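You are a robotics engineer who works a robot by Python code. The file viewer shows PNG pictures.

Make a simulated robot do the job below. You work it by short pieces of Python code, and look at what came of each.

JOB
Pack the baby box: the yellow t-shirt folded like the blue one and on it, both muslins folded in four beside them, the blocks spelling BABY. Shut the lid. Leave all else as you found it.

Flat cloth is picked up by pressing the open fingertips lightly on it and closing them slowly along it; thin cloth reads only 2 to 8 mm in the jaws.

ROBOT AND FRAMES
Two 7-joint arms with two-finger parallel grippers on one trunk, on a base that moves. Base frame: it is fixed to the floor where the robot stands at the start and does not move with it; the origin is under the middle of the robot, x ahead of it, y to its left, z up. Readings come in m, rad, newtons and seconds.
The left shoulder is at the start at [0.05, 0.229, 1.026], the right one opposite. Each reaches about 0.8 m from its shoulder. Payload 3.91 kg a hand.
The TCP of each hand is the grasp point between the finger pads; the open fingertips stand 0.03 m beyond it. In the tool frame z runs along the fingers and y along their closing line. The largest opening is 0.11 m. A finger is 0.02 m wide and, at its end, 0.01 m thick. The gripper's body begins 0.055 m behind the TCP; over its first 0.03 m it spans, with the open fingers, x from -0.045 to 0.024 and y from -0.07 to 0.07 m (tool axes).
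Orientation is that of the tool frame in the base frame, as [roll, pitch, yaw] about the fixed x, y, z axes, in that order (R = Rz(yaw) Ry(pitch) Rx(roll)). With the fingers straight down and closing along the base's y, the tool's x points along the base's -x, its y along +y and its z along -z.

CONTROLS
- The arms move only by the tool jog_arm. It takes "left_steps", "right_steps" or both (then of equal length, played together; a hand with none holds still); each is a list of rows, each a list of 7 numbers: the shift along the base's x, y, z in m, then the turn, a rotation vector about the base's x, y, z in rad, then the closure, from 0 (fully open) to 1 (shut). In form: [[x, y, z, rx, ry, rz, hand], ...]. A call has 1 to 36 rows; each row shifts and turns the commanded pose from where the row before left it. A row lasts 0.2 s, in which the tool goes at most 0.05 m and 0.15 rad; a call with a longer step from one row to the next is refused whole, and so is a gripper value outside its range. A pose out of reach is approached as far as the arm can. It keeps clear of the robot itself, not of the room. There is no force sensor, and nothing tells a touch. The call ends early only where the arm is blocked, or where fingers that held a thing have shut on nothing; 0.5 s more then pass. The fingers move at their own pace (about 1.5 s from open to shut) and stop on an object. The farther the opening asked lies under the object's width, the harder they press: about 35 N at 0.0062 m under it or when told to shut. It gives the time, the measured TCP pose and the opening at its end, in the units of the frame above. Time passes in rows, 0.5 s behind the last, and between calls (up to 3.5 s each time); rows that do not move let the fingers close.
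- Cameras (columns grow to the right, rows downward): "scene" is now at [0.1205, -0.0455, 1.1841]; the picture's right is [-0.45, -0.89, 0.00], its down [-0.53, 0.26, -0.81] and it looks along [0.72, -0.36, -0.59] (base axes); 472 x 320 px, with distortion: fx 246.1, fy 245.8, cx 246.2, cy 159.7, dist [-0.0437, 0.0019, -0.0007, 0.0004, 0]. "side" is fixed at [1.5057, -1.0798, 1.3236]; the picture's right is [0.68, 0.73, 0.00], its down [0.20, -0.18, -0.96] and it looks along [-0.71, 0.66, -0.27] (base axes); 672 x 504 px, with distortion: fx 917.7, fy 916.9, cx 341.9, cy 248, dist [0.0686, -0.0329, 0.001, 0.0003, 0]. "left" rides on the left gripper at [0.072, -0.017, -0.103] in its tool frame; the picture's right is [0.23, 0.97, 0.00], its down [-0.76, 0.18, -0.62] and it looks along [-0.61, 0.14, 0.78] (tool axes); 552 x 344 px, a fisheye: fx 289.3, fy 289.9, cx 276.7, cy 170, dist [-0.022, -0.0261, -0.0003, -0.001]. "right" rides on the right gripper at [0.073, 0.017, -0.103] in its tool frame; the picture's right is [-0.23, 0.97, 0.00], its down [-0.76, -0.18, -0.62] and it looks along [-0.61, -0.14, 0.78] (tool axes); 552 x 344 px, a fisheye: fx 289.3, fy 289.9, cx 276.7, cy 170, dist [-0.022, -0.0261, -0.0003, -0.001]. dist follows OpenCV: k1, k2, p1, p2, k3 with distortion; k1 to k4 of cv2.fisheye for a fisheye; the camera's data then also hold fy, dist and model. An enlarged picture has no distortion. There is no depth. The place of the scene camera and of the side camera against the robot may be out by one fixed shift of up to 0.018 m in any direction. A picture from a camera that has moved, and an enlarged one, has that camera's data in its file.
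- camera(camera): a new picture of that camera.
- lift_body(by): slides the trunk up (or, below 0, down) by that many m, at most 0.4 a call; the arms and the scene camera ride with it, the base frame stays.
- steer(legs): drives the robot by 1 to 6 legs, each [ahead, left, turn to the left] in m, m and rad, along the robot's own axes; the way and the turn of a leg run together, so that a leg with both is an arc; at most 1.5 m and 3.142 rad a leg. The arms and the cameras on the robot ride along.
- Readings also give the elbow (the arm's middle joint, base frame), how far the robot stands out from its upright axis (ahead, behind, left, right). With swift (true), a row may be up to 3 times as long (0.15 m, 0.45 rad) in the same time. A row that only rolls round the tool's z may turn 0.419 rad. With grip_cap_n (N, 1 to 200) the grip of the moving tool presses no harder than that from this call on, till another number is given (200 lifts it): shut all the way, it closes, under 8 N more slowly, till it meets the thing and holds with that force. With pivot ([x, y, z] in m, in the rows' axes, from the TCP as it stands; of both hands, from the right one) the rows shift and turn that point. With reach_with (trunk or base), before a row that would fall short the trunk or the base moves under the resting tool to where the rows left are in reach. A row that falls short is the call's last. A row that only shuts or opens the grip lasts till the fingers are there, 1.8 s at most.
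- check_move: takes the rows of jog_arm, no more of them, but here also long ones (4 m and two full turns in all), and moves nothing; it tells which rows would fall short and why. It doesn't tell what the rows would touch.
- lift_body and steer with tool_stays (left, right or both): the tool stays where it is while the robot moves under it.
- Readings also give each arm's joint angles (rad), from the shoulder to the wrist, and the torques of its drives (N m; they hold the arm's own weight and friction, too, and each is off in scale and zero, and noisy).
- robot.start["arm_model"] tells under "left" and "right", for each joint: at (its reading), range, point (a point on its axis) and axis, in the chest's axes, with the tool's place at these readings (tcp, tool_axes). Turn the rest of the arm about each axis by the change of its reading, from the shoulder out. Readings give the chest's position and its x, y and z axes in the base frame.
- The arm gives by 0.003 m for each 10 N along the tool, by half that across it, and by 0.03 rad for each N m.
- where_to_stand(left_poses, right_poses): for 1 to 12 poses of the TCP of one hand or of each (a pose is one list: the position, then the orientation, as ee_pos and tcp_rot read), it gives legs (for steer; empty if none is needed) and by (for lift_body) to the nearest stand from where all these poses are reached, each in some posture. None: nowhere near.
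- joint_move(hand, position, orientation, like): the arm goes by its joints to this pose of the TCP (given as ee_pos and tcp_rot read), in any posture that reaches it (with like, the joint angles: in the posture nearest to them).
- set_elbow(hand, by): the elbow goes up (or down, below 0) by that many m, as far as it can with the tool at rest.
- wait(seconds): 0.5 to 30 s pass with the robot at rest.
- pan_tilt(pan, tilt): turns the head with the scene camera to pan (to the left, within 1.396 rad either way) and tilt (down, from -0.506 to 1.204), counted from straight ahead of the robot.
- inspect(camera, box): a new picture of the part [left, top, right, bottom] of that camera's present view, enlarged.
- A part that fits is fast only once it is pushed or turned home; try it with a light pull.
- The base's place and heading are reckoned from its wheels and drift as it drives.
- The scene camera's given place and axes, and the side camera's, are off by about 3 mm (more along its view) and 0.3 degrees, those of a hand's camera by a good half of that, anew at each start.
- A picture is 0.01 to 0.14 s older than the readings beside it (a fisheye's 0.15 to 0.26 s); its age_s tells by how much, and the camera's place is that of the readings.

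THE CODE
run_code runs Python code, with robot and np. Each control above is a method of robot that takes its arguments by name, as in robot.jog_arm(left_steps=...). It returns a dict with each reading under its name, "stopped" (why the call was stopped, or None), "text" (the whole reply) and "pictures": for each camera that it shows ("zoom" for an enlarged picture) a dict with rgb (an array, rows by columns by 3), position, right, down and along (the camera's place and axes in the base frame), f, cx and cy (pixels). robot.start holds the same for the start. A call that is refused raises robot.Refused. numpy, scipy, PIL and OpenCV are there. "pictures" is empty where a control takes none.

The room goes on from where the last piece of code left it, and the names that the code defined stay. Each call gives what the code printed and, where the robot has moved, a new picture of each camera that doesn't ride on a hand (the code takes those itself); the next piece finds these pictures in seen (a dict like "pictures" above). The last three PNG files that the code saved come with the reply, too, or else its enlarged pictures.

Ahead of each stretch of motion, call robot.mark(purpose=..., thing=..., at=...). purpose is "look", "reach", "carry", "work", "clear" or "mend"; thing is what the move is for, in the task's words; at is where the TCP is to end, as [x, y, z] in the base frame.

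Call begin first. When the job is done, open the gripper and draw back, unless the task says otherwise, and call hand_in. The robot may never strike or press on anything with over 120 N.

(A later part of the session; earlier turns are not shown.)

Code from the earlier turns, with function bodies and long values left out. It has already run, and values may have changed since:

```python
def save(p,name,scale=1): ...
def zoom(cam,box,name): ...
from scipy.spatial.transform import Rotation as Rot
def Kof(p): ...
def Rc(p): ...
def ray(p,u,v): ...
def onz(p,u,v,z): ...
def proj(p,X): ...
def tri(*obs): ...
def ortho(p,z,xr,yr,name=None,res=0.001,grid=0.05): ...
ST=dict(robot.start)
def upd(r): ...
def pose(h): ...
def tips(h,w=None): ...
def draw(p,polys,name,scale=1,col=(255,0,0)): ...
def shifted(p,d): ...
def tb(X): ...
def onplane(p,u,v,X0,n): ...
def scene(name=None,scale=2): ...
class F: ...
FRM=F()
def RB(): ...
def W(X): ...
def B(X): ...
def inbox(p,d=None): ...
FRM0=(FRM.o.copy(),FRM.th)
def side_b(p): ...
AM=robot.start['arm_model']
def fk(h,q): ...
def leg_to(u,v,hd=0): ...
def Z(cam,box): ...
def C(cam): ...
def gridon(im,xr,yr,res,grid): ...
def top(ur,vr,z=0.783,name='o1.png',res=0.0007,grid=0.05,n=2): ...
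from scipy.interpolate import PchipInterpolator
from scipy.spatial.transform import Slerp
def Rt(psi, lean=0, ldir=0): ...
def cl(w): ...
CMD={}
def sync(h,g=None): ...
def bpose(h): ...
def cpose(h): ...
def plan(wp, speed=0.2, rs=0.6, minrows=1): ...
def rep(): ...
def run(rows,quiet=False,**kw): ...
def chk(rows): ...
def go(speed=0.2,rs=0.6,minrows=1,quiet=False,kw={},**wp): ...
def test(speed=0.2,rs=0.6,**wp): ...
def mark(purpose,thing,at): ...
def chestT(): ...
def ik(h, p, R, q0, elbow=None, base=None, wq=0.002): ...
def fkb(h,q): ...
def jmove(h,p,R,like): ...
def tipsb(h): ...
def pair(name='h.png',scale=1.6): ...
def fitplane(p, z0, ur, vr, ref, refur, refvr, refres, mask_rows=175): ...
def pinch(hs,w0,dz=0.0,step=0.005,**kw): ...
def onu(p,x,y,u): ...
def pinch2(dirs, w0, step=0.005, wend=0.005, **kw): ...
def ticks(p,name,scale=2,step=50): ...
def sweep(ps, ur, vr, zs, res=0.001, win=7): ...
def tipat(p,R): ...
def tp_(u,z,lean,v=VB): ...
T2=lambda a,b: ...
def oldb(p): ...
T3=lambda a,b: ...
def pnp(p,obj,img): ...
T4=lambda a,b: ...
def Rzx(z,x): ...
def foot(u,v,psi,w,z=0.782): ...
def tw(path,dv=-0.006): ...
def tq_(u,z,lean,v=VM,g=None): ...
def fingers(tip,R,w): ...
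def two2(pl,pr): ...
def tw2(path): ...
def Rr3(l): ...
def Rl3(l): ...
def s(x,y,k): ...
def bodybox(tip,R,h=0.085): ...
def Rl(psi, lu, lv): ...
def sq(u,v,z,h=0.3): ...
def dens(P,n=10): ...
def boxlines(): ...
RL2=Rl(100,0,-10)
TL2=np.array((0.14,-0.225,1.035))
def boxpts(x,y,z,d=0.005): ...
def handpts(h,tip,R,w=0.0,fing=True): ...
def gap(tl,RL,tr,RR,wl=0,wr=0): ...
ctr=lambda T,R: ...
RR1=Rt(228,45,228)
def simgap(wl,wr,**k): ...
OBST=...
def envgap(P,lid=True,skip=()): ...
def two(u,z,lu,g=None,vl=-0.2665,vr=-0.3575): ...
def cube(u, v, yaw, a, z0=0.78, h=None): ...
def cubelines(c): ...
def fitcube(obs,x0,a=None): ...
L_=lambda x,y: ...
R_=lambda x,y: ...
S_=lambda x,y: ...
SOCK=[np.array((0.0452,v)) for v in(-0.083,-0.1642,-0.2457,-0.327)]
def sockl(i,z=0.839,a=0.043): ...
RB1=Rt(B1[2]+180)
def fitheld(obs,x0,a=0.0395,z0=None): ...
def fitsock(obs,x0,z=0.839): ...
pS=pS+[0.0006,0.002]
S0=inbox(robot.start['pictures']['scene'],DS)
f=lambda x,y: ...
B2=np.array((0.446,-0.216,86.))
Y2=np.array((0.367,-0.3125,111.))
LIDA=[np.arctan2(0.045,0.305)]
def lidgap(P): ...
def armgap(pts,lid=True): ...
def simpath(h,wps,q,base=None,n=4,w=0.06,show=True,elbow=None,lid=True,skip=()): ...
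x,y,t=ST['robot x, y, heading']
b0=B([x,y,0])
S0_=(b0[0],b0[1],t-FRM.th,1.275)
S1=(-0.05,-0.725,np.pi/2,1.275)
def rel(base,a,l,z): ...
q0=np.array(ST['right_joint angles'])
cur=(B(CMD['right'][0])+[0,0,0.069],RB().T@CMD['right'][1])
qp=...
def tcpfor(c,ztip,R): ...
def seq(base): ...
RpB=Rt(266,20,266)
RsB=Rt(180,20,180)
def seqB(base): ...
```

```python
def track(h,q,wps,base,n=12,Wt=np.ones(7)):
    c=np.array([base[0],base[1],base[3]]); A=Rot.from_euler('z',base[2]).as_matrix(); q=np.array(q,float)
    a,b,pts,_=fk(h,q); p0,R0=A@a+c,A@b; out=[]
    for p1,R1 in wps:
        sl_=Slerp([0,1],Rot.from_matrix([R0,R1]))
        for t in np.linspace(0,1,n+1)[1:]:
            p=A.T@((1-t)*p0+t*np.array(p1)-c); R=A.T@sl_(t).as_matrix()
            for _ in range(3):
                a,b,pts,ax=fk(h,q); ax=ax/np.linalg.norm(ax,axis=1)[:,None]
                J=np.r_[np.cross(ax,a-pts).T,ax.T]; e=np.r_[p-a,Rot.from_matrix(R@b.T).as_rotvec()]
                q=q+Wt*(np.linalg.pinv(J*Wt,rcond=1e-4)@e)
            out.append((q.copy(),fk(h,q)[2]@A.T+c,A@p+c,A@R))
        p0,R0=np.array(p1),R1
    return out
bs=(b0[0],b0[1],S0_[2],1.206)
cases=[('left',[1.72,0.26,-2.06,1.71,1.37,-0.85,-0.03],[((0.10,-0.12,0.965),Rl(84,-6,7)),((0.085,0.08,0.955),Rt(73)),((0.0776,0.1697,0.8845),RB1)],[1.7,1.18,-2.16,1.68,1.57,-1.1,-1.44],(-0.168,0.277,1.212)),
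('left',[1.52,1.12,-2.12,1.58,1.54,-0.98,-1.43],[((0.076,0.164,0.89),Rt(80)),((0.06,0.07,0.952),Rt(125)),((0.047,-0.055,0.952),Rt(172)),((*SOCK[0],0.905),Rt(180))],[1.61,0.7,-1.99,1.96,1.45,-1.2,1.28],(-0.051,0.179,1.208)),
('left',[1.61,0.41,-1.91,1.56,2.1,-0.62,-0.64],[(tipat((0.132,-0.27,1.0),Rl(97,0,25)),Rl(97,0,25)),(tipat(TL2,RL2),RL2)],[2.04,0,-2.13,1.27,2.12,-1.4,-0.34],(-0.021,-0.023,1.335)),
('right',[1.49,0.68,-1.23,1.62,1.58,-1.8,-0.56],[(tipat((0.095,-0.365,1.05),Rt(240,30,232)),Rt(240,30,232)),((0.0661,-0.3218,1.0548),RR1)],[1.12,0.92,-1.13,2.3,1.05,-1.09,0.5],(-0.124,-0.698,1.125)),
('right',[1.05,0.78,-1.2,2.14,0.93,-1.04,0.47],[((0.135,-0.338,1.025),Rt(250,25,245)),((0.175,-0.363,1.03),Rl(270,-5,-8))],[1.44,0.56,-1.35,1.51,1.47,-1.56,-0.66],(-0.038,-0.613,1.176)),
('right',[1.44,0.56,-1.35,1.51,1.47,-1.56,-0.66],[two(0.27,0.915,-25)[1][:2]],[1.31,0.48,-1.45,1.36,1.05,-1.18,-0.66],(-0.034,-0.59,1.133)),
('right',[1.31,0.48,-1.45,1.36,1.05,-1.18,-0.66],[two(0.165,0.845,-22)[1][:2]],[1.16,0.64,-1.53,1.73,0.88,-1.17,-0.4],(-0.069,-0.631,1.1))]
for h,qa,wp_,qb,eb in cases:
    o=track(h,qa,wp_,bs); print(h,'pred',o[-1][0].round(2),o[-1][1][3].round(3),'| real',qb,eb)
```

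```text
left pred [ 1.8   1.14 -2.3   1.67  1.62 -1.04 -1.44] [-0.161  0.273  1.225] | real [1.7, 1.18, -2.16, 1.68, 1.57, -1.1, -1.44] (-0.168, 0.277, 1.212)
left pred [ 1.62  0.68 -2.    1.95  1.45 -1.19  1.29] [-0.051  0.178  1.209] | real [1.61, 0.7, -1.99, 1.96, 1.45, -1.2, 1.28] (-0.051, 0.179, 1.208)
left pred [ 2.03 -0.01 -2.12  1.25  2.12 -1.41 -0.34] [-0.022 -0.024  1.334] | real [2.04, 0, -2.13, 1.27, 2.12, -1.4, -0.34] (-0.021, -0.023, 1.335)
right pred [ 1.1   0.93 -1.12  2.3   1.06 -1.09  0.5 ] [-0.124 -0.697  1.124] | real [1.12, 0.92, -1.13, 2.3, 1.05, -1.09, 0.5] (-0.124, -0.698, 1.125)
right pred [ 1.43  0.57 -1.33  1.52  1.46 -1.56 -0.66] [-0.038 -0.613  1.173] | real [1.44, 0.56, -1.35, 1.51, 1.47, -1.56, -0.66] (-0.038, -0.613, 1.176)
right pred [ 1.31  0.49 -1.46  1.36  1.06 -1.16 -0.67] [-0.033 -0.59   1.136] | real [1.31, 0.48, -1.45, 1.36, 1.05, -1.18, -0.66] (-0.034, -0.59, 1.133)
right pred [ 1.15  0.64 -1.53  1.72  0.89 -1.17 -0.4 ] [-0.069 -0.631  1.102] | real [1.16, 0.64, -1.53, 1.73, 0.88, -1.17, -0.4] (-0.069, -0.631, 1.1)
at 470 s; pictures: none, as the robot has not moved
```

```python
import time
def rod(a,t):
    K=np.array([[0,-a[2],a[1]],[a[2],0,-a[0]],[-a[1],a[0],0]]); return np.eye(3)+np.sin(t)*K+(1-np.cos(t))*K@K
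MP={h:(np.array(AM[h]['point']),np.array(AM[h]['axis'])/np.linalg.norm(AM[h]['axis'],axis=1)[:,None],np.array(AM[h]['at']),np.array(AM[h]['tcp']),np.array(AM[h]['tool_axes']).T,np.array(AM[h]['range'])) for h in('left','right')}
def ffk(h,q):
    P,Ax,at,tcp,TA,_=MP[h]; R=np.eye(3); t=np.zeros(3); pts=np.empty((7,3)); ax=np.empty((7,3))
    for i in range(7):
        p=R@P[i]+t; a=R@Ax[i]; pts[i]=p; ax[i]=a; Ri=rod(a,q[i]-at[i]); R=Ri@R; t=Ri@(t-p)+p
    return R@tcp+t,R@TA,pts,ax
def coarse(h,w):
    sy=-0.017 if h=='left' else 0.017
    P=[boxpts((-.026,.026),(-.072,.072),(-.14,-.085),.02),boxpts((-.046,-.024),(-.022,.022),(-.135,-.085),.02),boxpts((.052,.103),(sy-.024,sy+.024),(-.17,-.115),.02),boxpts((-.02,.02),(-w/2-.018,w/2+.018),(-.085,0.0),.02)]
    a=np.linspace(0,2*np.pi,13); P+=[np.c_[.043*np.cos(a),.043*np.sin(a),np.full(13,-z)] for z in(.15,.18,.21)]
    return np.concatenate(P)+[0,0,0.03]
HP=coarse('right',0.06)
OB=['island','bottle','rw','back']; OBA=np.array([OBST[k] for k in OB])
tt=np.linspace(0,1,8)[:,None]
def clear(pts,p,R):
    P=np.concatenate([pts[1]+tt*(pts[3]-pts[1]),pts[3][None],pts[3]+tt*(pts[5]-pts[3]),pts[5][None]]); rr=np.r_[[.06]*8,.072,[.055]*8,.062]
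    H=HP@R.T+p; P=np.concatenate([P,H]); rr=np.r_[rr,np.zeros(len(H))]
    d=np.linalg.norm(np.maximum(np.maximum(OBA[:,None,:,0]-P,P-OBA[:,None,:,1]),0),axis=2)-rr
    dl=lidgap(P)-rr
    return np.r_[dl[:18].min(),dl[18:].min(),d[0].min(),d[1].min(),d[2:].min()]
def poses(wps,step=0.03):
    P=np.array([w[0] for w in wps],float); RR=Rot.from_matrix([w[1] for w in wps])
    T=np.r_[0,np.cumsum([max(np.linalg.norm(P[i+1]-P[i]),(RR[i+1]*RR[i].inv()).magnitude()/3,0.01) for i in range(len(P)-1)])]
    ts=np.linspace(0,T[-1],int(T[-1]/step)+2)[1:]
    return PchipInterpolator(T,P)(ts),Slerp(T,RR)(np.clip(ts,0,T[-1])).as_matrix()
def follow(h,q,wps,base,step=0.03):
    c=np.array([base[0],base[1],base[3]]); A=rod([0,0,1],base[2]); out=[]; rg=MP[h][5]
    for p_,R_ in zip(*poses(wps,step)):
        p=A.T@(p_-c); R=A.T@R_
        for _ in range(2):
            a,b,pts,ax=ffk(h,q); J=np.r_[np.cross(ax,a-pts).T,ax.T]; E=R@b.T; e=np.r_[p-a,(E[2,1]-E[1,2])/2,(E[0,2]-E[2,0])/2,(E[1,0]-E[0,1])/2]
            q=q+J.T@np.linalg.solve(J@J.T+1e-6*np.eye(6),e)
        pts=pts@A.T+c; lim=np.minimum(q-rg[:,0],rg[:,1]-q); lim[3]=min(rg[3,1]-q[3],q[3]-0.5)
        out.append(np.r_[clear(pts,p_,R_),lim.min(),p_,pts[3],q])
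    return q,np.array(out)
def build(x):
    base=(-0.05,x[0],np.pi/2,1.28)
    RpB=Rt(266,x[2],266); RsB=Rt(180,x[2],180); RpY=Rt(21,x[3],21); RsY=Rt(-90,x[3],-90)
    E0=(x[4],x[5],0.965); E1=(x[6],x[7],x[8]); E2=(x[9],x[10],x[8]); E3=(x[11],x[12],x[8]); E4=(x[13],-0.35,0.965)
    lb=[(x[14],x[15]),(x[16],x[17]),(x[18],x[19]),(x[20],x[21]),(x[22],x[23])]
    E=[E0,E1,E2,E3,E4]
    wb=[(E[i],Rl(ps,*lb[i])) for i,ps in enumerate((210,245,266,266,266))]
    wy=[(E[i],Rl(ps,*lb[i])) for i,ps in enumerate((265,275,290,330,365))]
    hb=(tcpfor(B2,0.865,RpB),RpB); gb=(tcpfor(B2,0.802,RpB),RpB); sb=(tcpfor(SOCK[2],0.91,RsB),RsB); sb2=(tcpfor(SOCK[2],0.851,RsB),RsB)
    hy=(tcpfor(Y2+[0.012,0,0],0.865,RpY),RpY); gy=(tcpfor(Y2,0.802,RpY),RpY); sy=(tcpfor(SOCK[3],0.915,RsY),RsY); sy2=(tcpfor(SOCK[3],0.851,RsY),RsY)
    legs=[wb[1:]+[hb,gb],[gb,hb]+wb[::-1]+[sb,sb2],[sb2,sb,(E0,Rl(215,*lb[0]))]+[(E[1],Rl(255,*lb[1]))]+wy[2:]+[hy,gy],[gy,hy]+wy[:0:-1]+[sy,sy2]]
    return base,legs
def evalx(x,show=False):
    base,legs=build(x); q,e,pts=ik('right',*legs[0][0],np.array([1.6,1.4,-2.0,2.3,1.1,-1.2,1.2]),base=base,elbow=x[1]); O=[]
    if show: print('start',q.round(2),pts[3].round(3),e)
    for L in legs:
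        q,o=follow('right',q,L,base,0.04); O.append(o)
        if show: print('min [arm-lid,hand-lid,island,bottle,box,limit]',o[:,:6].min(0).round(3),'at',o[:,:6].argmin(0),'of',len(o),'q',q.round(2))
    return O
x0=np.array([-0.775,1.29,28,20, 0.12,-0.42, 0.24,-0.50,0.985, 0.35,-0.515, 0.45,-0.47, 0.46, -5,-5, 0,-5, 5,-5, 10,-10, 12,-12])
t0=time.time(); O=evalx(x0,True); print(time.time()-t0)
```

```text
start [ 1.72  1.42 -2.22  2.46  1.1  -1.21  1.57] [ 0.483 -0.66   1.278] 1.4357593123520196e-05
min [arm-lid,hand-lid,island,bottle,box,limit] [0.022 0.038 0.033 0.054 0.063 0.069] at [13 11 13  3 13  0] of 14 q [ 1.28  0.89 -2.24  0.96  1.98 -0.26  0.04]
min [arm-lid,hand-lid,island,bottle,box,limit] [0.025 0.038 0.035 0.042 0.044 0.053] at [ 0  1  5  9 20 13] of 26 q [ 1.32 -0.12 -2.14  0.73  1.5  -1.42  2.54]
min [arm-lid,hand-lid,island,bottle,box,limit] [-0.001  0.027  0.032  0.019  0.025 -0.071] at [34 33 28 20 34 28] of 35 q [ 1.33  0.77 -2.36  0.8   2.59 -1.01 -2.33]
min [arm-lid,hand-lid,island,bottle,box,limit] [ 0.007  0.027  0.031 -0.035  0.032 -1.509] at [ 0  0  5 15  0 26] of 27 q [ 3.61  2.75 -4.07  1.78  0.32 -1.53  0.94]
0.12438273429870605
at 470 s; pictures: none, as the robot has not moved
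```

```python
lo=np.array([-0.82,1.18,10,15, 0.0,-0.50, 0.18,-0.56,0.975, 0.31,-0.57, 0.42,-0.54, 0.43]+[-25,-25]*5)
hi=np.array([-0.72,1.40,30,35, 0.18,-0.36, 0.28,-0.46,1.06, 0.39,-0.48, 0.52,-0.42, 0.52]+[25,25]*5)
def score(x):
    try: O=np.concatenate(evalx(x))
    except Exception: return -9
    m=O[:,:5].ravel(); sm=-0.006*np.log(np.exp(-m/0.006).sum())
    return sm-0.3*max(0,0.08-O[:,5].min())-0.00002*np.abs(x[14:]).sum()
rng=np.random.default_rng(1)
class ES:
    def __init__(s_,f,x0,lo,hi,sig=0.15): s_.f=f; s_.lo=lo; s_.hi=hi; s_.m=(x0-lo)/(hi-lo); s_.s=np.full(len(x0),sig); s_.best=(f(x0),x0)
    def run(s_,T,n=28,k=7):
        t0=time.time()
        while time.time()-t0<T:
            X=np.clip(s_.m+s_.s*rng.standard_normal((n,len(s_.m))),0,1); F=np.array([s_.f(s_.lo+x*(s_.hi-s_.lo)) for x in X]); i=np.argsort(-F)[:k]
            if F[i[0]]>s_.best[0]: s_.best=(F[i[0]],s_.lo+X[i[0]]*(s_.hi-s_.lo))
            s_.s=0.8*s_.s+0.2*np.sqrt(((X[i]-s_.m)**2).mean(0)); s_.m=X[i].mean(0)
        return s_.best
es=ES(score,x0,lo,hi); b=es.run(50); print(b[0],b[1].round(3).tolist()); O=evalx(b[1],True)
```

```text
0.002684459123065349 [-0.764, 1.28, 24.437, 22.072, 0.128, -0.434, 0.228, -0.505, 0.994, 0.335, -0.532, 0.467, -0.463, 0.448, -11.984, 25.0, 9.435, 7.726, 13.862, -7.172, -1.103, 1.851, 6.022, -10.553]
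start [ 1.65  1.43 -2.07  2.37  1.48 -1.22  1.33] [ 0.484 -0.654  1.275] 5.426729413235371e-06
min [arm-lid,hand-lid,island,bottle,box,limit] [0.025 0.036 0.042 0.058 0.063 0.088] at [15 12 15  3 15  1] of 16 q [ 1.2   0.93 -2.03  0.97  1.79 -0.41  0.11]
min [arm-lid,hand-lid,island,bottle,box,limit] [0.029 0.036 0.044 0.05  0.035 0.098] at [ 0  2  5 11 23 13] of 31 q [ 1.4  -0.07 -2.22  0.89  1.6  -1.33  2.6 ]
min [arm-lid,hand-lid,island,bottle,box,limit] [0.013 0.03  0.037 0.047 0.025 0.099] at [38 38 32 21 38 18] of 39 q [ 1.22  0.84 -2.07  0.82  2.36 -1.08 -2.27]
min [arm-lid,hand-lid,island,bottle,box,limit] [0.022 0.03  0.037 0.028 0.032 0.087] at [ 0  0  5 17  0 20] of 29 q [ 1.51  0.36 -2.29  1.84  0.79 -0.96  1.9 ]
at 470 s; pictures: none, as the robot has not moved
```

```python
es=ES(score,b[1],lo,hi,0.12); b=es.run(100); print(b[0],b[1].round(3).tolist()); O=evalx(b[1],True)
```

```text
0.006236721713915448 [-0.763, 1.267, 25.521, 23.611, 0.123, -0.474, 0.228, -0.497, 1.008, 0.36, -0.539, 0.488, -0.48, 0.493, 1.417, 14.895, 19.76, -0.489, 8.297, -3.47, -9.619, -0.044, 0.915, 10.069]
start [ 1.62  1.62 -2.03  2.4   1.53 -1.06  1.16] [ 0.49  -0.709  1.271] 1.1460890695867936e-05
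min [arm-lid,hand-lid,island,bottle,box,limit] [0.03  0.036 0.039 0.071 0.063 0.096] at [17 15 17  3 17  0] of 18 q [ 1.14  0.96 -1.91  1.    1.66 -0.42  0.15]
min [arm-lid,hand-lid,island,bottle,box,limit] [0.029 0.036 0.054 0.062 0.041 0.105] at [25  1  7 13 24 18] of 32 q [ 1.37 -0.06 -2.17  0.88  1.54 -1.37  2.61]
min [arm-lid,hand-lid,island,bottle,box,limit] [0.017 0.032 0.044 0.053 0.026 0.104] at [38 37 38 20 38 13] of 39 q [ 1.15  0.85 -1.92  0.78  2.28 -1.14 -2.28]
min [arm-lid,hand-lid,island,bottle,box,limit] [0.024 0.032 0.045 0.033 0.032 0.088] at [28  0  4 17  0 21] of 29 q [ 1.51  0.36 -2.3   1.86  0.74 -0.97  1.95]
at 470 s; pictures: none, as the robot has not moved
```

```python
XB=b[1].copy(); S1=(-0.05,-0.763,np.pi/2,1.28)
o,t=FRM.o.copy(),FRM.th; FRM.o,FRM.th=FRM0[0].copy(),FRM0[1]
SR0=inbox(robot.start['pictures']['right']); FRM.o,FRM.th=o,t
piv=np.array((0.064,-0.344))
def swept(t,z=0.0):
    P=np.array(sq(b0[0],b0[1],z)); A=rod([0,0,1],t); return dens((P-[*piv,0])@A.T+[*piv,0])
polys=[swept(t) for t in np.linspace(0,np.pi/2,4)]
def drawv(p,polys,name,scale):
    out=[]
    for pl in polys:
        uv=proj(p,pl); ok=uv[:,0]>-900
        for i in range(len(pl)-1):
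            if ok[i] and ok[i+1]: out.append(pl[i:i+2])
    draw(p,out,name,scale)
drawv(C('right'),polys,'r.png',2); drawv(SR0,polys,'r0.png',2); drawv(S0,polys,'s0.png',2)
```

```text
at 470 s; pictures: r.png, r0.png, s0.png
```

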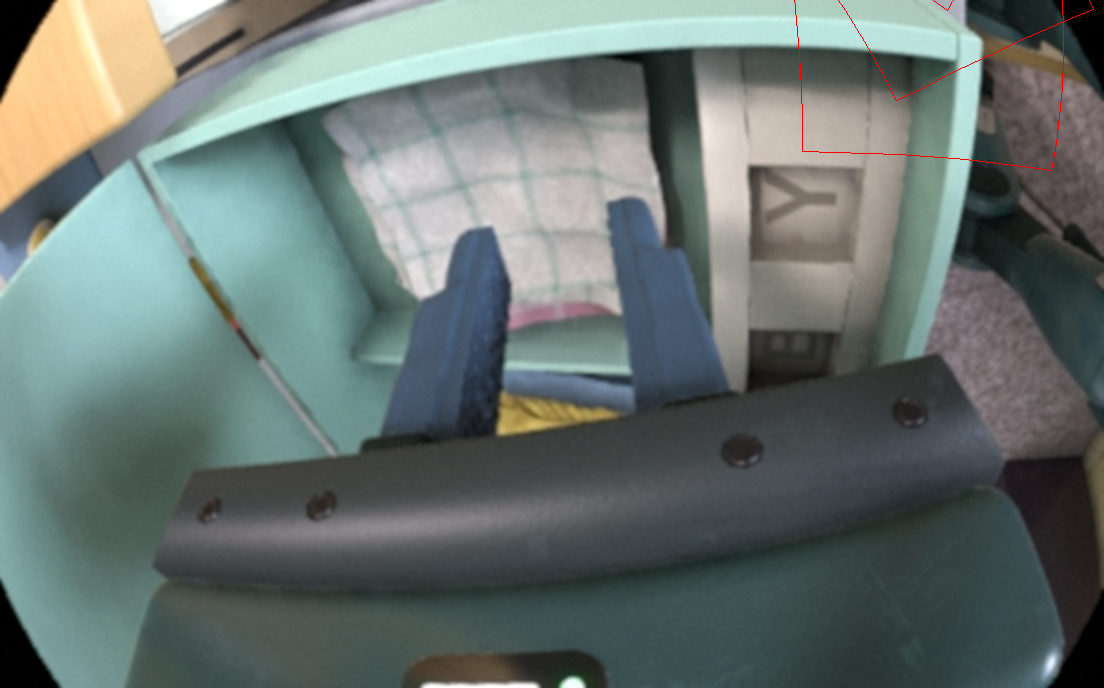

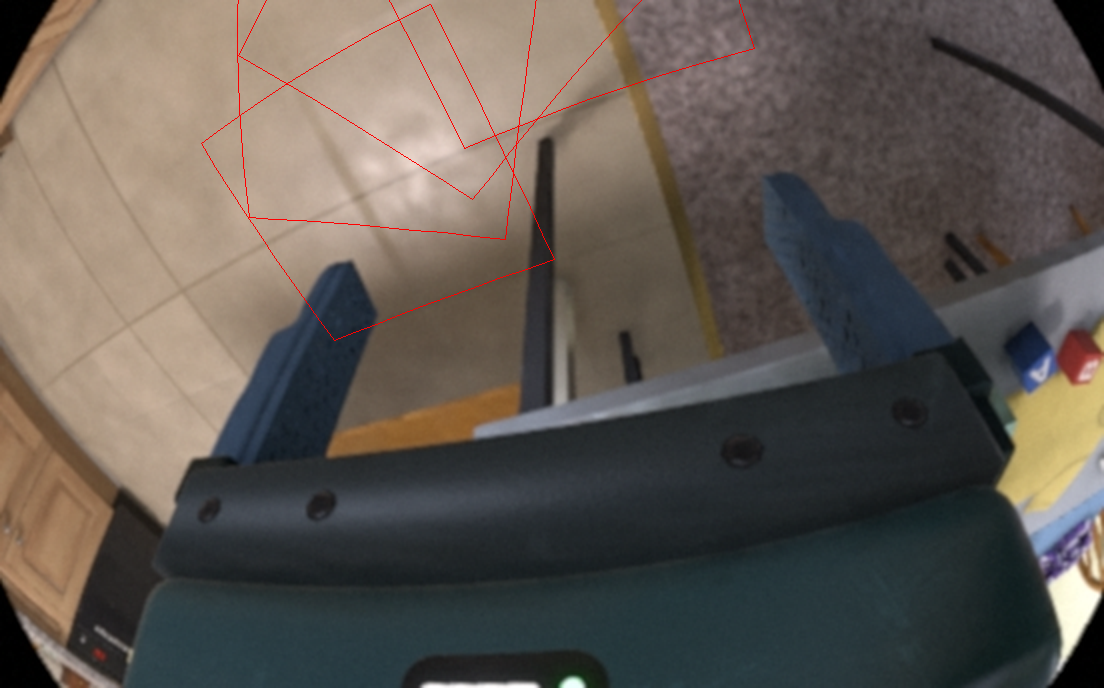

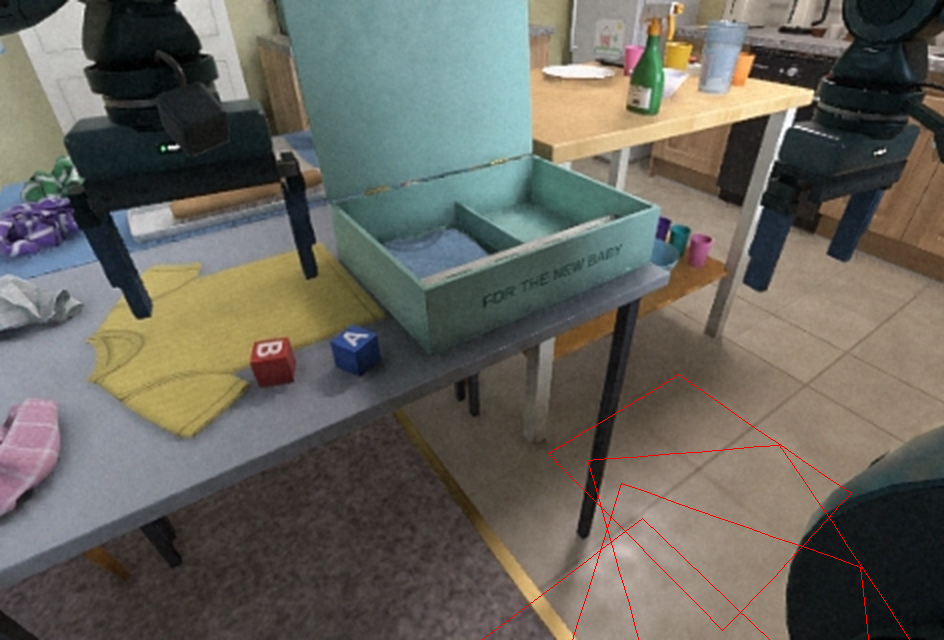

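```python
mark('clear','blue A block',(*pS,0.95))
go(left=[(None,None,cl(0.056))],minrows=3,quiet=True)
r=upd(robot.lift_body(by=0.073)); print(r['stopped'],ST['chest position'],ST['trunk travel left (down, up)']); sync('left'); sync('right'); rep()
base,legs=build(XB); E1p,E1R=legs[0][0]
Rz_=rod([0,0,1],S0_[2]-np.pi/2); pr_=Rz_@(np.array(E1p)-[S1[0],S1[1],0])+[b0[0],b0[1],0]; Rr_=Rz_@E1R; print(pr_)
S0_=(b0[0],b0[1],S0_[2],ST['chest position'][2])
cur=(B(CMD['right'][0]),RB().T@CMD['right'][1])
q,o=follow('right',np.array(ST['right_joint angles']),[cur,(pr_,Rr_)],S0_); print(q.round(2),o[-1,9:12].round(3),o[:,:6].min(0).round(3))
z3=Z('side',[230,305,375,395]); save(z3,'z3.png',1.2)
```

```text
None [0.2492, -0.4769, 1.279] [-0.499, 0.004]
left at [ 0.0462 -0.1654  0.949 ] err mm [0. 0. 0.] rot 0.000 w 0.0561 elbow [-0.01   0.102  1.263] q [ 1.54  0.41 -2.    1.8   1.44 -1.16  1.44] tq [11.72, -0.02, 6.51, -0.62, 0.02, -0.08, -0.25]
right at [ 0.1117 -0.3676  1.0054] err mm [0. 0. 0.] rot 0.000 w 0.0279 elbow [-0.073 -0.652  1.206] q [ 1.26  0.72 -1.49  1.9   1.1  -1.35 -0.39] tq [13.55, 1.9, 5.55, 2.68, -0.1, -0.06, 0.11]
[-0.09054038 -0.50908189  1.00801649]
[ 0.94  1.62 -1.35  2.4   1.54 -1.03  1.16] [-0.3   -0.77   1.279] [0.228 0.161 0.151 0.366 0.084 0.117]
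at 472 s; pictures: scene, side, z3.png
```

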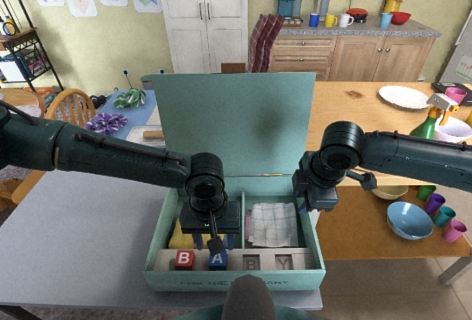

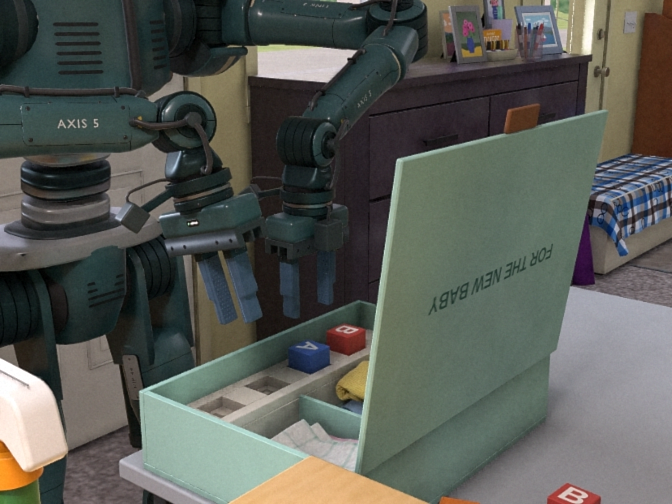

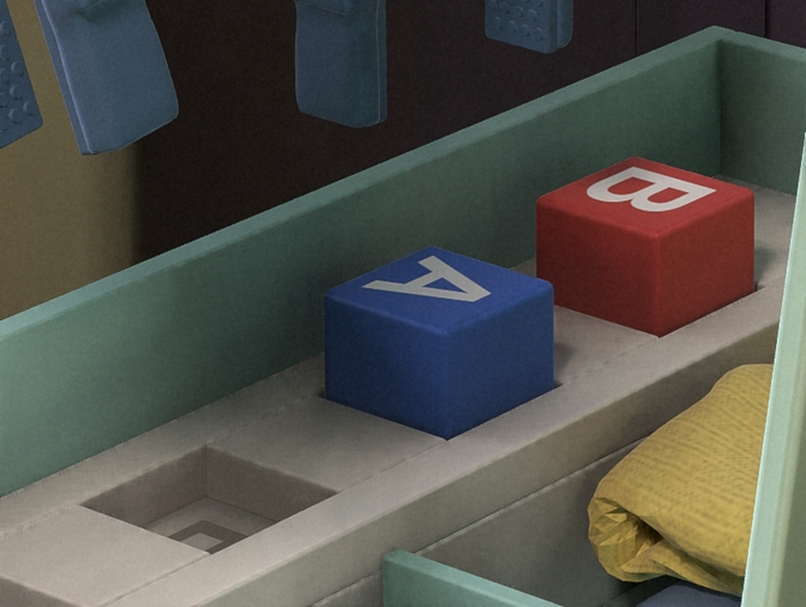

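```python
qnow=np.array(ST['right_joint angles'])
def parkof(x):
    base,legs=build(x); p,R=legs[0][0]
    return Rz_@(np.array(p)-[base[0],base[1],0])+[b0[0],b0[1],0],Rz_@R
def evalx(x,show=False):
    base,legs=build(x); q,o=follow('right',qnow,[cur,parkof(x)],S0_,0.04); O=[]
    if show: print('start',q.round(2),o[-1,9:12].round(3))
    for L in legs:
        q,o=follow('right',q,L,base,0.04); O.append(o)
        if show: print('min [arm-lid,hand-lid,island,bottle,box,limit]',o[:,:6].min(0).round(3),'at',o[:,:6].argmin(0),'of',len(o),'q',q.round(2))
    return O
O=evalx(XB,True)
es=ES(score,XB,lo,hi,0.12); b=es.run(80); print(b[0],b[1].round(3).tolist()); O=evalx(b[1],True)
```

```text
start [ 0.94  1.62 -1.35  2.4   1.54 -1.03  1.16] [-0.3   -0.77   1.279]
min [arm-lid,hand-lid,island,bottle,box,limit] [0.032 0.036 0.039 0.086 0.063 0.096] at [15 15 17 17 17  0] of 18 q [ 0.74  0.95 -1.14  1.    1.27 -0.65  0.11]
min [arm-lid,hand-lid,island,bottle,box,limit] [-0.009  0.036  0.054  0.088  0.041  0.105] at [26  1  7  0 24 18] of 32 q [ 1.1   0.02 -1.55  0.88  0.92 -1.65  2.51]
min [arm-lid,hand-lid,island,bottle,box,limit] [-0.008  0.032  0.044  0.09   0.026  0.104] at [ 4 37 38 13 38 13] of 39 q [ 0.78  0.83 -1.03  0.78  1.63 -1.38 -2.18]
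min [arm-lid,hand-lid,island,bottle,box,limit] [0.019 0.032 0.045 0.089 0.032 0.088] at [26  0  4 22  0 21] of 29 q [ 0.81  0.56 -1.44  1.86  0.47 -1.37  1.34]
0.010077337983415051 [-0.767, 1.357, 24.663, 23.469, 0.036, -0.455, 0.194, -0.474, 0.995, 0.386, -0.523, 0.508, -0.533, 0.515, 5.068, -13.591, -3.184, 2.066, 12.671, -8.107, 1.334, -5.66, 3.802, 4.093]
start [ 0.96  1.15 -1.3   2.37  1.21 -1.6   1.62] [-0.186 -0.735  1.201]
min [arm-lid,hand-lid,island,bottle,box,limit] [0.032 0.037 0.042 0.086 0.063 0.088] at [18 16 18 18 18  1] of 19 q [ 0.76  0.93 -1.15  0.96  1.29 -0.68  0.08]
min [arm-lid,hand-lid,island,bottle,box,limit] [0.034 0.037 0.044 0.076 0.038 0.094] at [ 0  1  6 17 26 27] of 32 q [ 0.96 -0.01 -1.22  0.86  0.6  -1.73  2.38]
min [arm-lid,hand-lid,island,bottle,box,limit] [0.021 0.031 0.042 0.08  0.026 0.097] at [36 35 30 15 36  3] of 37 q [ 0.79  0.81 -1.01  0.75  1.61 -1.39 -2.19]
min [arm-lid,hand-lid,island,bottle,box,limit] [0.033 0.031 0.042 0.049 0.031 0.091] at [ 0  0  5 20  0 20] of 29 q [ 0.53  0.48 -1.09  1.84  0.33 -1.47  1.09]
at 472 s; pictures: none, as the robot has not moved
```

```python
XB=b[1].copy(); S1=(-0.05,XB[0],np.pi/2,1.279)
def arcgap(q,p,R):
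    d=np.array(S1[:2])-b0[:2]; th=S1[2]-S0_[2]; pv=b0[:2]+d/2+np.array([-d[1],d[0]])/2/np.tan(th/2)
    pts=ffk('right',q)[2]@rod([0,0,1],S0_[2]).T+[S0_[0],S0_[1],S0_[3]]; out=[]
    for t in np.linspace(0,th,19):
        A=rod([0,0,1],t); f=lambda X:(np.array(X)-[*pv,0])@A.T+[*pv,0]
        out.append(clear(f(pts),f(p),A@R))
    return np.array(out).min(0).round(3),pv
pk=parkof(XB); q,o=follow('right',qnow,[cur,pk],S0_); print(pk[0],arcgap(q,*pk))
pl_=rel(S0_,0.27,0.27,1.0); print(pl_)
print(test(left=[((0.03,-0.10,0.985),Rt(175),None),(pl_,Rt(150),None)],right=[(0.5*(cur[0]+pk[0]),Slerp([0,1],Rot.from_matrix([cur[1],pk[1]]))(0.5).as_matrix(),None),(pk[0],pk[1],None)]))
print(leg_to(S1[0],S1[1],np.pi/2))
```

```text
[-0.06270293 -0.47527087  0.99465614] (array([0.068, 0.092, 0.074, 0.016, 0.086]), array([ 0.06485661, -0.34648499]))
[-0.08445497  0.03894072  1.        ]
17 rows: every row is in reach
every row is in reach
[-0.18085198634010552, -0.6625436639296732, 1.5745892206816157]
at 472 s; pictures: scene, side
```

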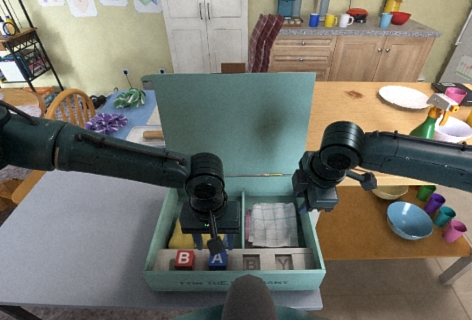

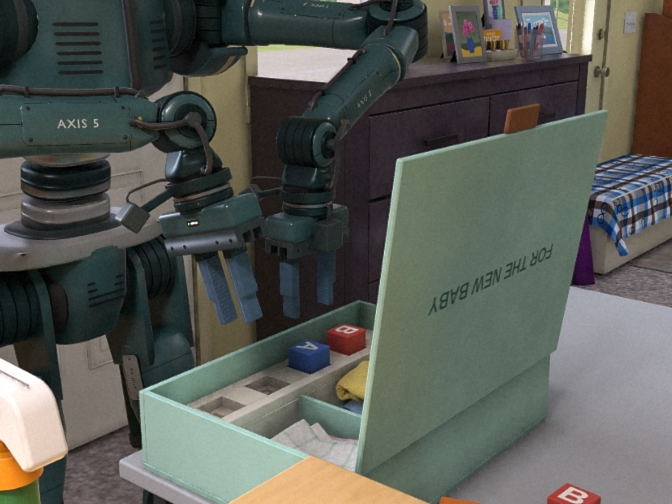

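```python
base,legs=build(XB)
for d in [(0,0,0.04),(0.02,-0.015,0.03),(0.035,-0.02,0.02),(0.05,-0.025,0.02)]:
    p1=np.array(legs[0][0][0])+d; R1_=legs[0][0][1]
    pk=(Rz_@(p1-[base[0],base[1],0])+[b0[0],b0[1],0],Rz_@R1_)
    q,o=follow('right',qnow,[cur,pk],S0_); print(d,q.round(2),o[-1,9:12].round(3),arcgap(q,*pk)[0])
    mins=[]
    for i,L in enumerate(legs):
        q,o=follow('right',q,[(p1,R1_)]+L[1:] if i==0 else L,base,0.04); mins.append(o[:,:6].min(0))
    print('    ',np.min(mins,0).round(3))
```

```text
(0, 0, 0.04) [ 1.07  1.17 -1.26  2.41  1.34 -1.67  1.64] [-0.182 -0.737  1.217] [0.07  0.096 0.112 0.03  0.124]
     [0.021 0.031 0.042 0.061 0.026 0.064]
(0.02, -0.015, 0.03) [ 1.04  1.27 -1.29  2.45  1.31 -1.61  1.59] [-0.21  -0.75   1.228] [0.08  0.094 0.098 0.037 0.119]
     [0.021 0.031 0.042 0.067 0.026 0.051]
(0.035, -0.02, 0.02) [ 1.01  1.34 -1.31  2.45  1.28 -1.55  1.54] [-0.228 -0.757  1.236] [0.08  0.082 0.088 0.044 0.111]
     [0.021 0.031 0.042 0.069 0.026 0.062]
(0.05, -0.025, 0.02) [ 1.02  1.41 -1.32  2.45  1.29 -1.51  1.49] [-0.246 -0.762  1.247] [0.079 0.075 0.086 0.055 0.114]
     [0.02  0.031 0.042 0.073 0.026 0.066]
at 472 s; pictures: none, as the robot has not moved
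```

```python
p1=np.array(legs[0][0][0])+(0.05,-0.025,0.02); R1_=legs[0][0][1]
pk=(Rz_@(p1-[base[0],base[1],0])+[b0[0],b0[1],0],Rz_@R1_)
mark('reach','red B block behind the lid',tcpfor(B2,0.802,Rt(266,24.7,266)))
go(left=[(pl_,Rt(150),None)],right=[(pk[0],pk[1],cl(0.062))],speed=0.2)
print(arcgap(np.array(ST['right_joint angles']),*pk), ST['stands out'])
```

```text
left at [-0.0857  0.0379  1.0008] err mm [-1.2 -1.   0.8] rot 0.006 w 0.0561 elbow [-0.214  0.296  1.281] q [ 1.73  1.35 -2.15  2.48  1.25 -1.28  0.65] tq [3.75, -2.18, 4.87, -0.26, -0.12, 0.0, -0.14]
right at [-0.0876 -0.5252  1.0156] err mm [ 0.3 -0.   0.9] rot 0.005 w 0.0628 elbow [-0.246 -0.764  1.244] q [ 0.99  1.4  -1.29  2.45  1.29 -1.52  1.49] tq [5.53, 4.28, 3.5, 2.34, 0.02, -0.05, 0.18]
(array([0.08 , 0.075, 0.086, 0.052, 0.114]), array([ 0.06485661, -0.34648499])) [0.32, 0.3, 0.59, 0.59]
at 477 s; pictures: scene, side
```

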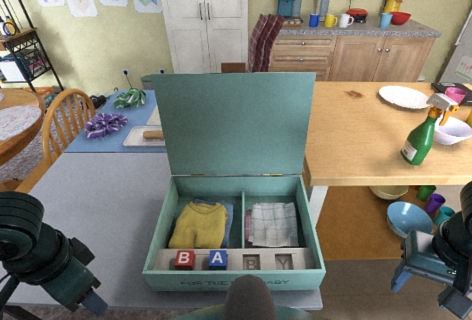

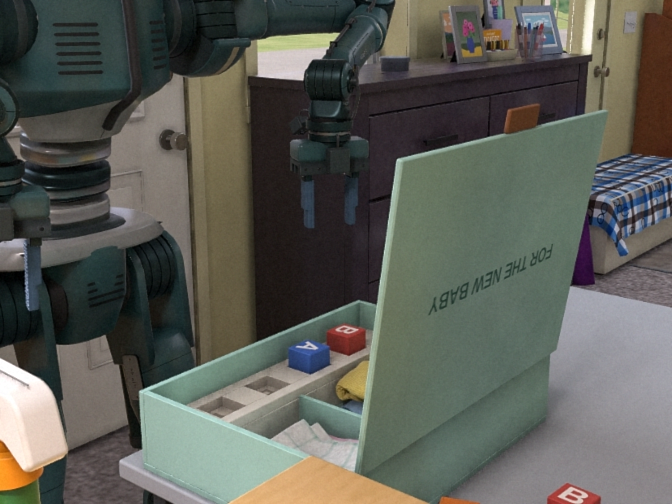

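```python
zc=Z('scene',[150,170,325,285]); save(zc,'zc.png',2.4)
LT=Z('scene',[145,50,325,110]); LS=Z('side',[380,90,625,200]); save(LT,'lt.png',2.4); save(LS,'ls.png',1.7)
```

```text
at 477 s; pictures: zc.png, lt.png, ls.png
```

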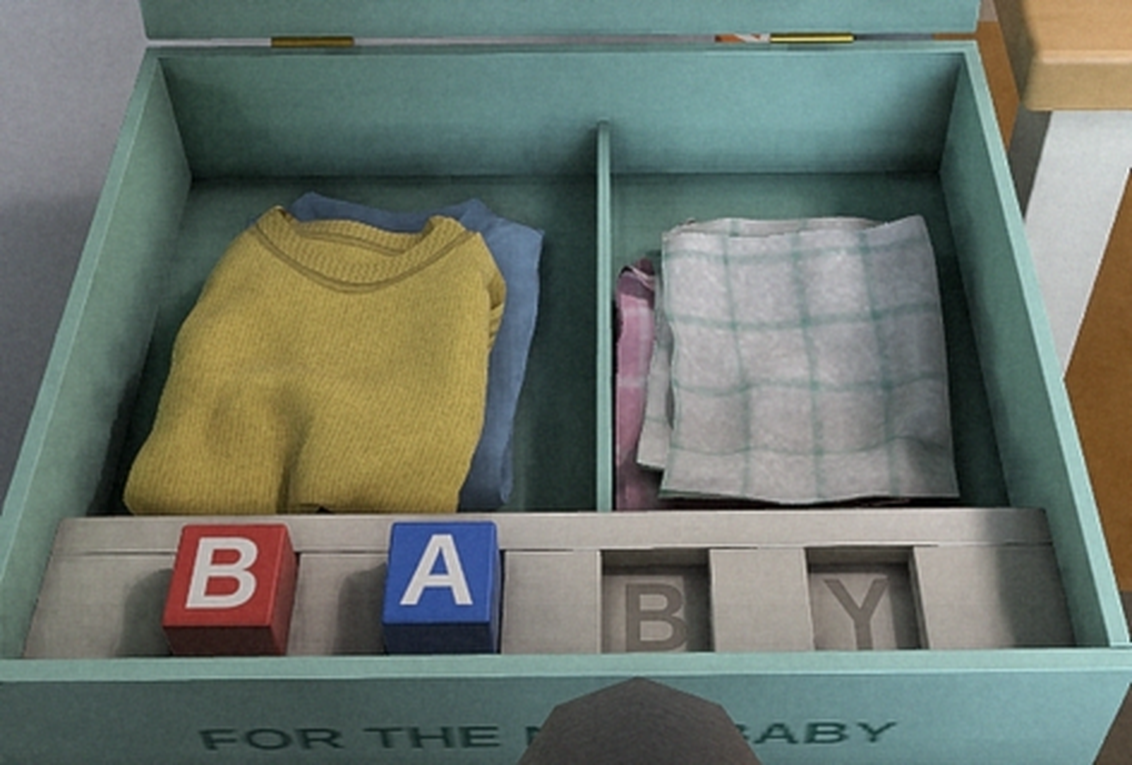

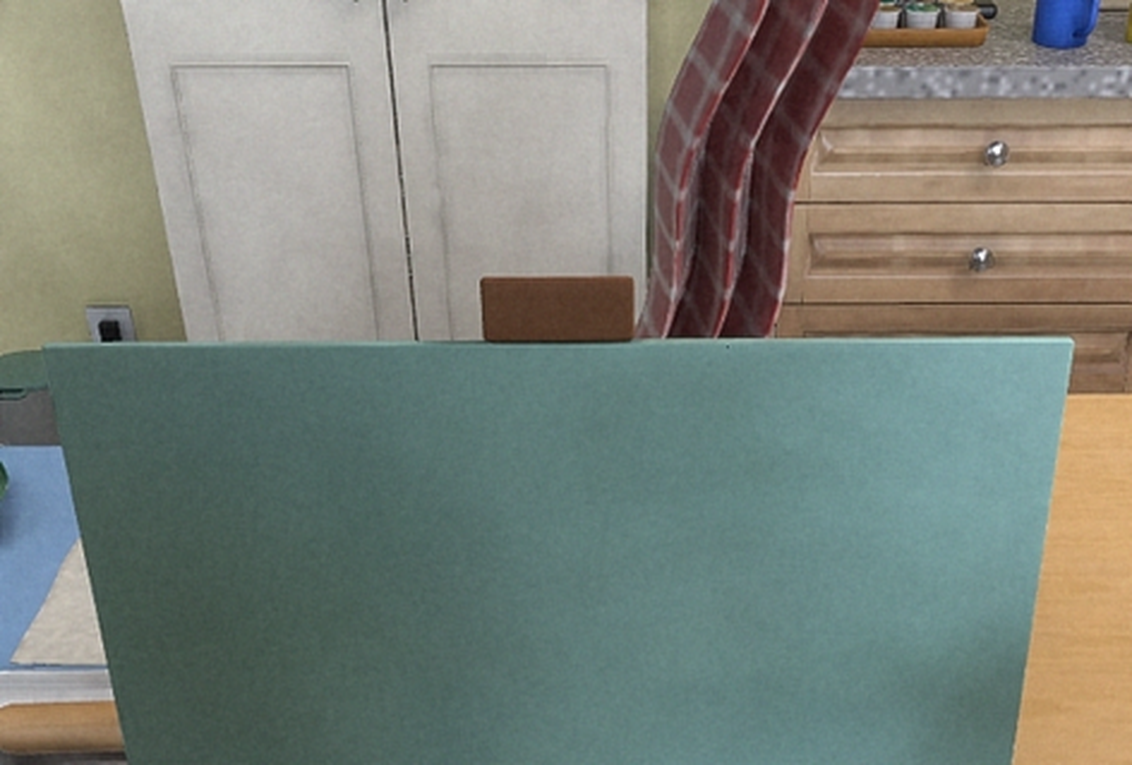

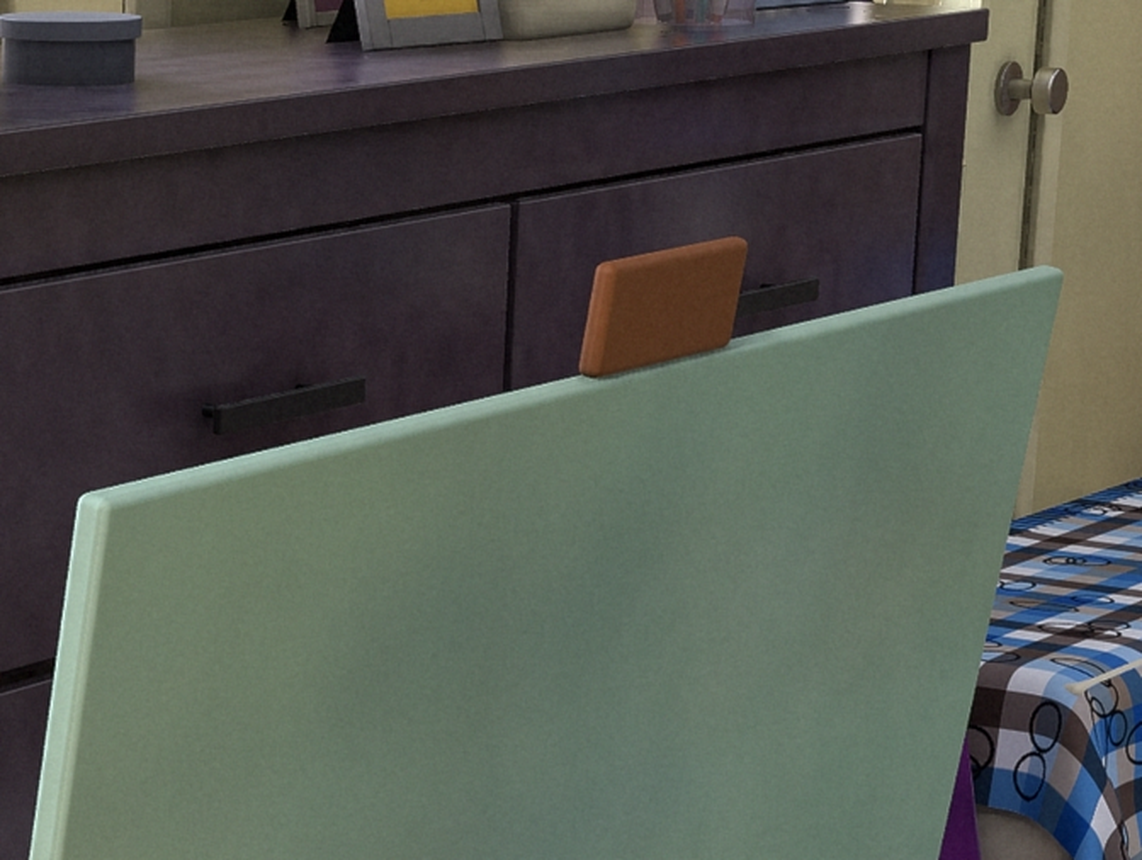

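```python
print('right top inner',tri((LT,*s(1074,342,2.4)),(LS,*s(78,496,1.7))))
print('left top',tri((LT,*s(43,343,2.4)),(LS,*s(1055,266,1.7))))
print('tab right top',tri((LT,*s(634,277,2.4)),(LS,*s(597,263,1.7))),'tab left top',tri((LT,*s(480,278,2.4)),(LS,*s(742,236,1.7))),'tab right foot',tri((LT,*s(633,341,2.4)),(LS,*s(580,373,1.7))))
print('hinge',[onz(zc,*s(x,y,2.4),zz).round(4) for x,y in[(312,42),(812,37)] for zz in(0.88,0.884)],'rim back',onz(zc,*s(560,45,2.4),0.88))
leg=leg_to(S1[0],S1[1],np.pi/2); print(leg)
```

```text
right top inner (array([ 0.354 , -0.4076,  1.1881]), [0.0001, 0.0001])
left top (array([3.5810e-01, 1.0000e-04, 1.1886e+00]), [0.001, 0.001])
tab right top (array([ 0.3593, -0.2337,  1.2124]), [0.0003, 0.0003]) tab left top (array([ 0.361 , -0.174 ,  1.2121]), [0.0008, 0.0008]) tab right foot (array([ 0.356 , -0.2331,  1.1891]), [0.0008, 0.0008])
hinge [array([ 0.3099, -0.0812,  0.88  ]), array([ 0.3059, -0.0823,  0.884 ]), array([ 0.311, -0.328,  0.88 ]), array([ 0.3069, -0.3273,  0.884 ])] rim back [ 0.30661065 -0.20350806  0.88      ]
[-0.18085198634010552, -0.6625436639296732, 1.5745892206816157]
at 477 s; pictures: none, as the robot has not moved
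```

```python
LIDA[0]=np.arctan2(0.048,0.303)
r=upd(robot.steer(legs=[leg])); print(r['stopped']); sync('left'); sync('right'); rep()
x,y,t=ST['robot x, y, heading']; print(B([x,y,0]),np.degrees(t-FRM.th),ST['chest position'])
draw(C('scene'),boxlines()+[sockl(i) for i in range(4)],'sc.png',2)
```

```text
None
left at [-0.3146 -0.4976  1.0009] err mm [0. 0. 0.] rot 0.000 w 0.0561 elbow [-0.574 -0.621  1.281] q [ 1.73  1.35 -2.15  2.48  1.25 -1.28  0.65] tq [3.85, -1.59, 4.67, -0.26, -0.09, 0.0, -0.17]
right at [ 0.248  -0.5096  1.015 ] err mm [0. 0. 0.] rot 0.000 w 0.0628 elbow [ 0.484 -0.672  1.243] q [ 0.99  1.4  -1.29  2.45  1.29 -1.52  1.49] tq [5.83, 5.07, 3.6, 2.47, 0.01, -0.07, 0.05]
[-0.05107684 -0.77152354  0.        ] 88.59114143342764 [0.6309, -0.9653, 1.2786]
at 483 s; pictures: scene, side, sc.png
```

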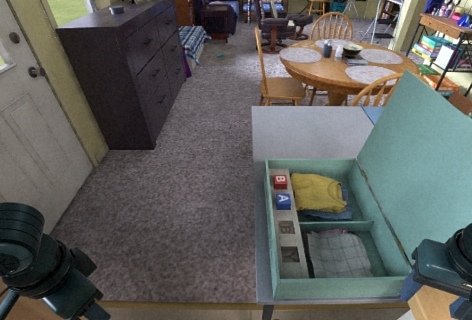

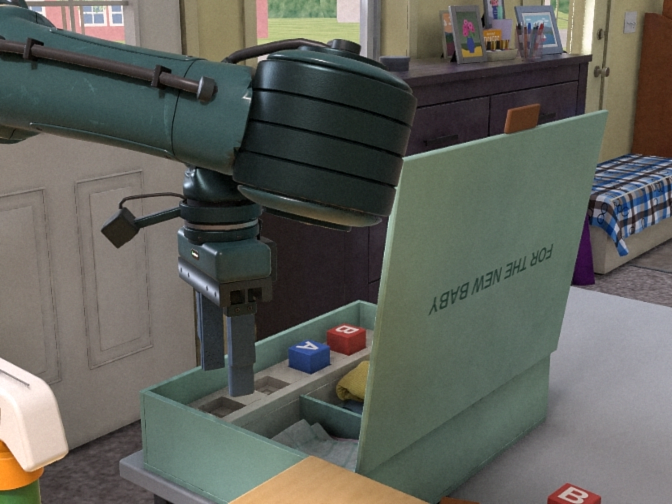

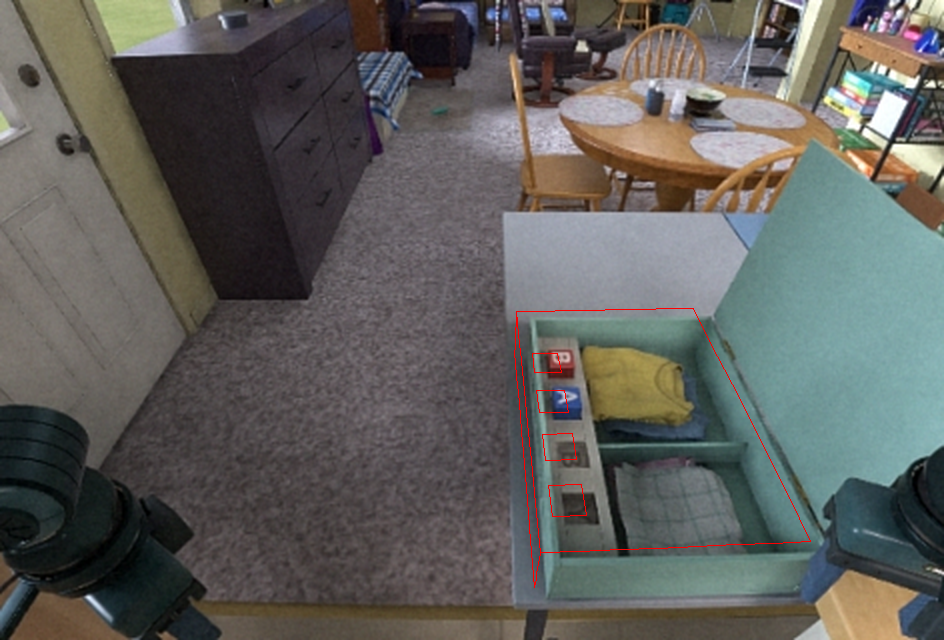

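```python
pr=C('right'); draw(pr,boxlines()+[sockl(i) for i in range(4)],'r.png',2)
ca=Z('scene',[262,232,322,305]); draw(ca,boxlines()+[sockl(i) for i in range(4)],'ca.png',2)
cb=Z('scene',[252,145,372,215]); draw(cb,boxlines()+[sockl(i) for i in range(4)],'cb.png',2)
```

```text
at 483 s; pictures: r.png, ca.png, cb.png
```

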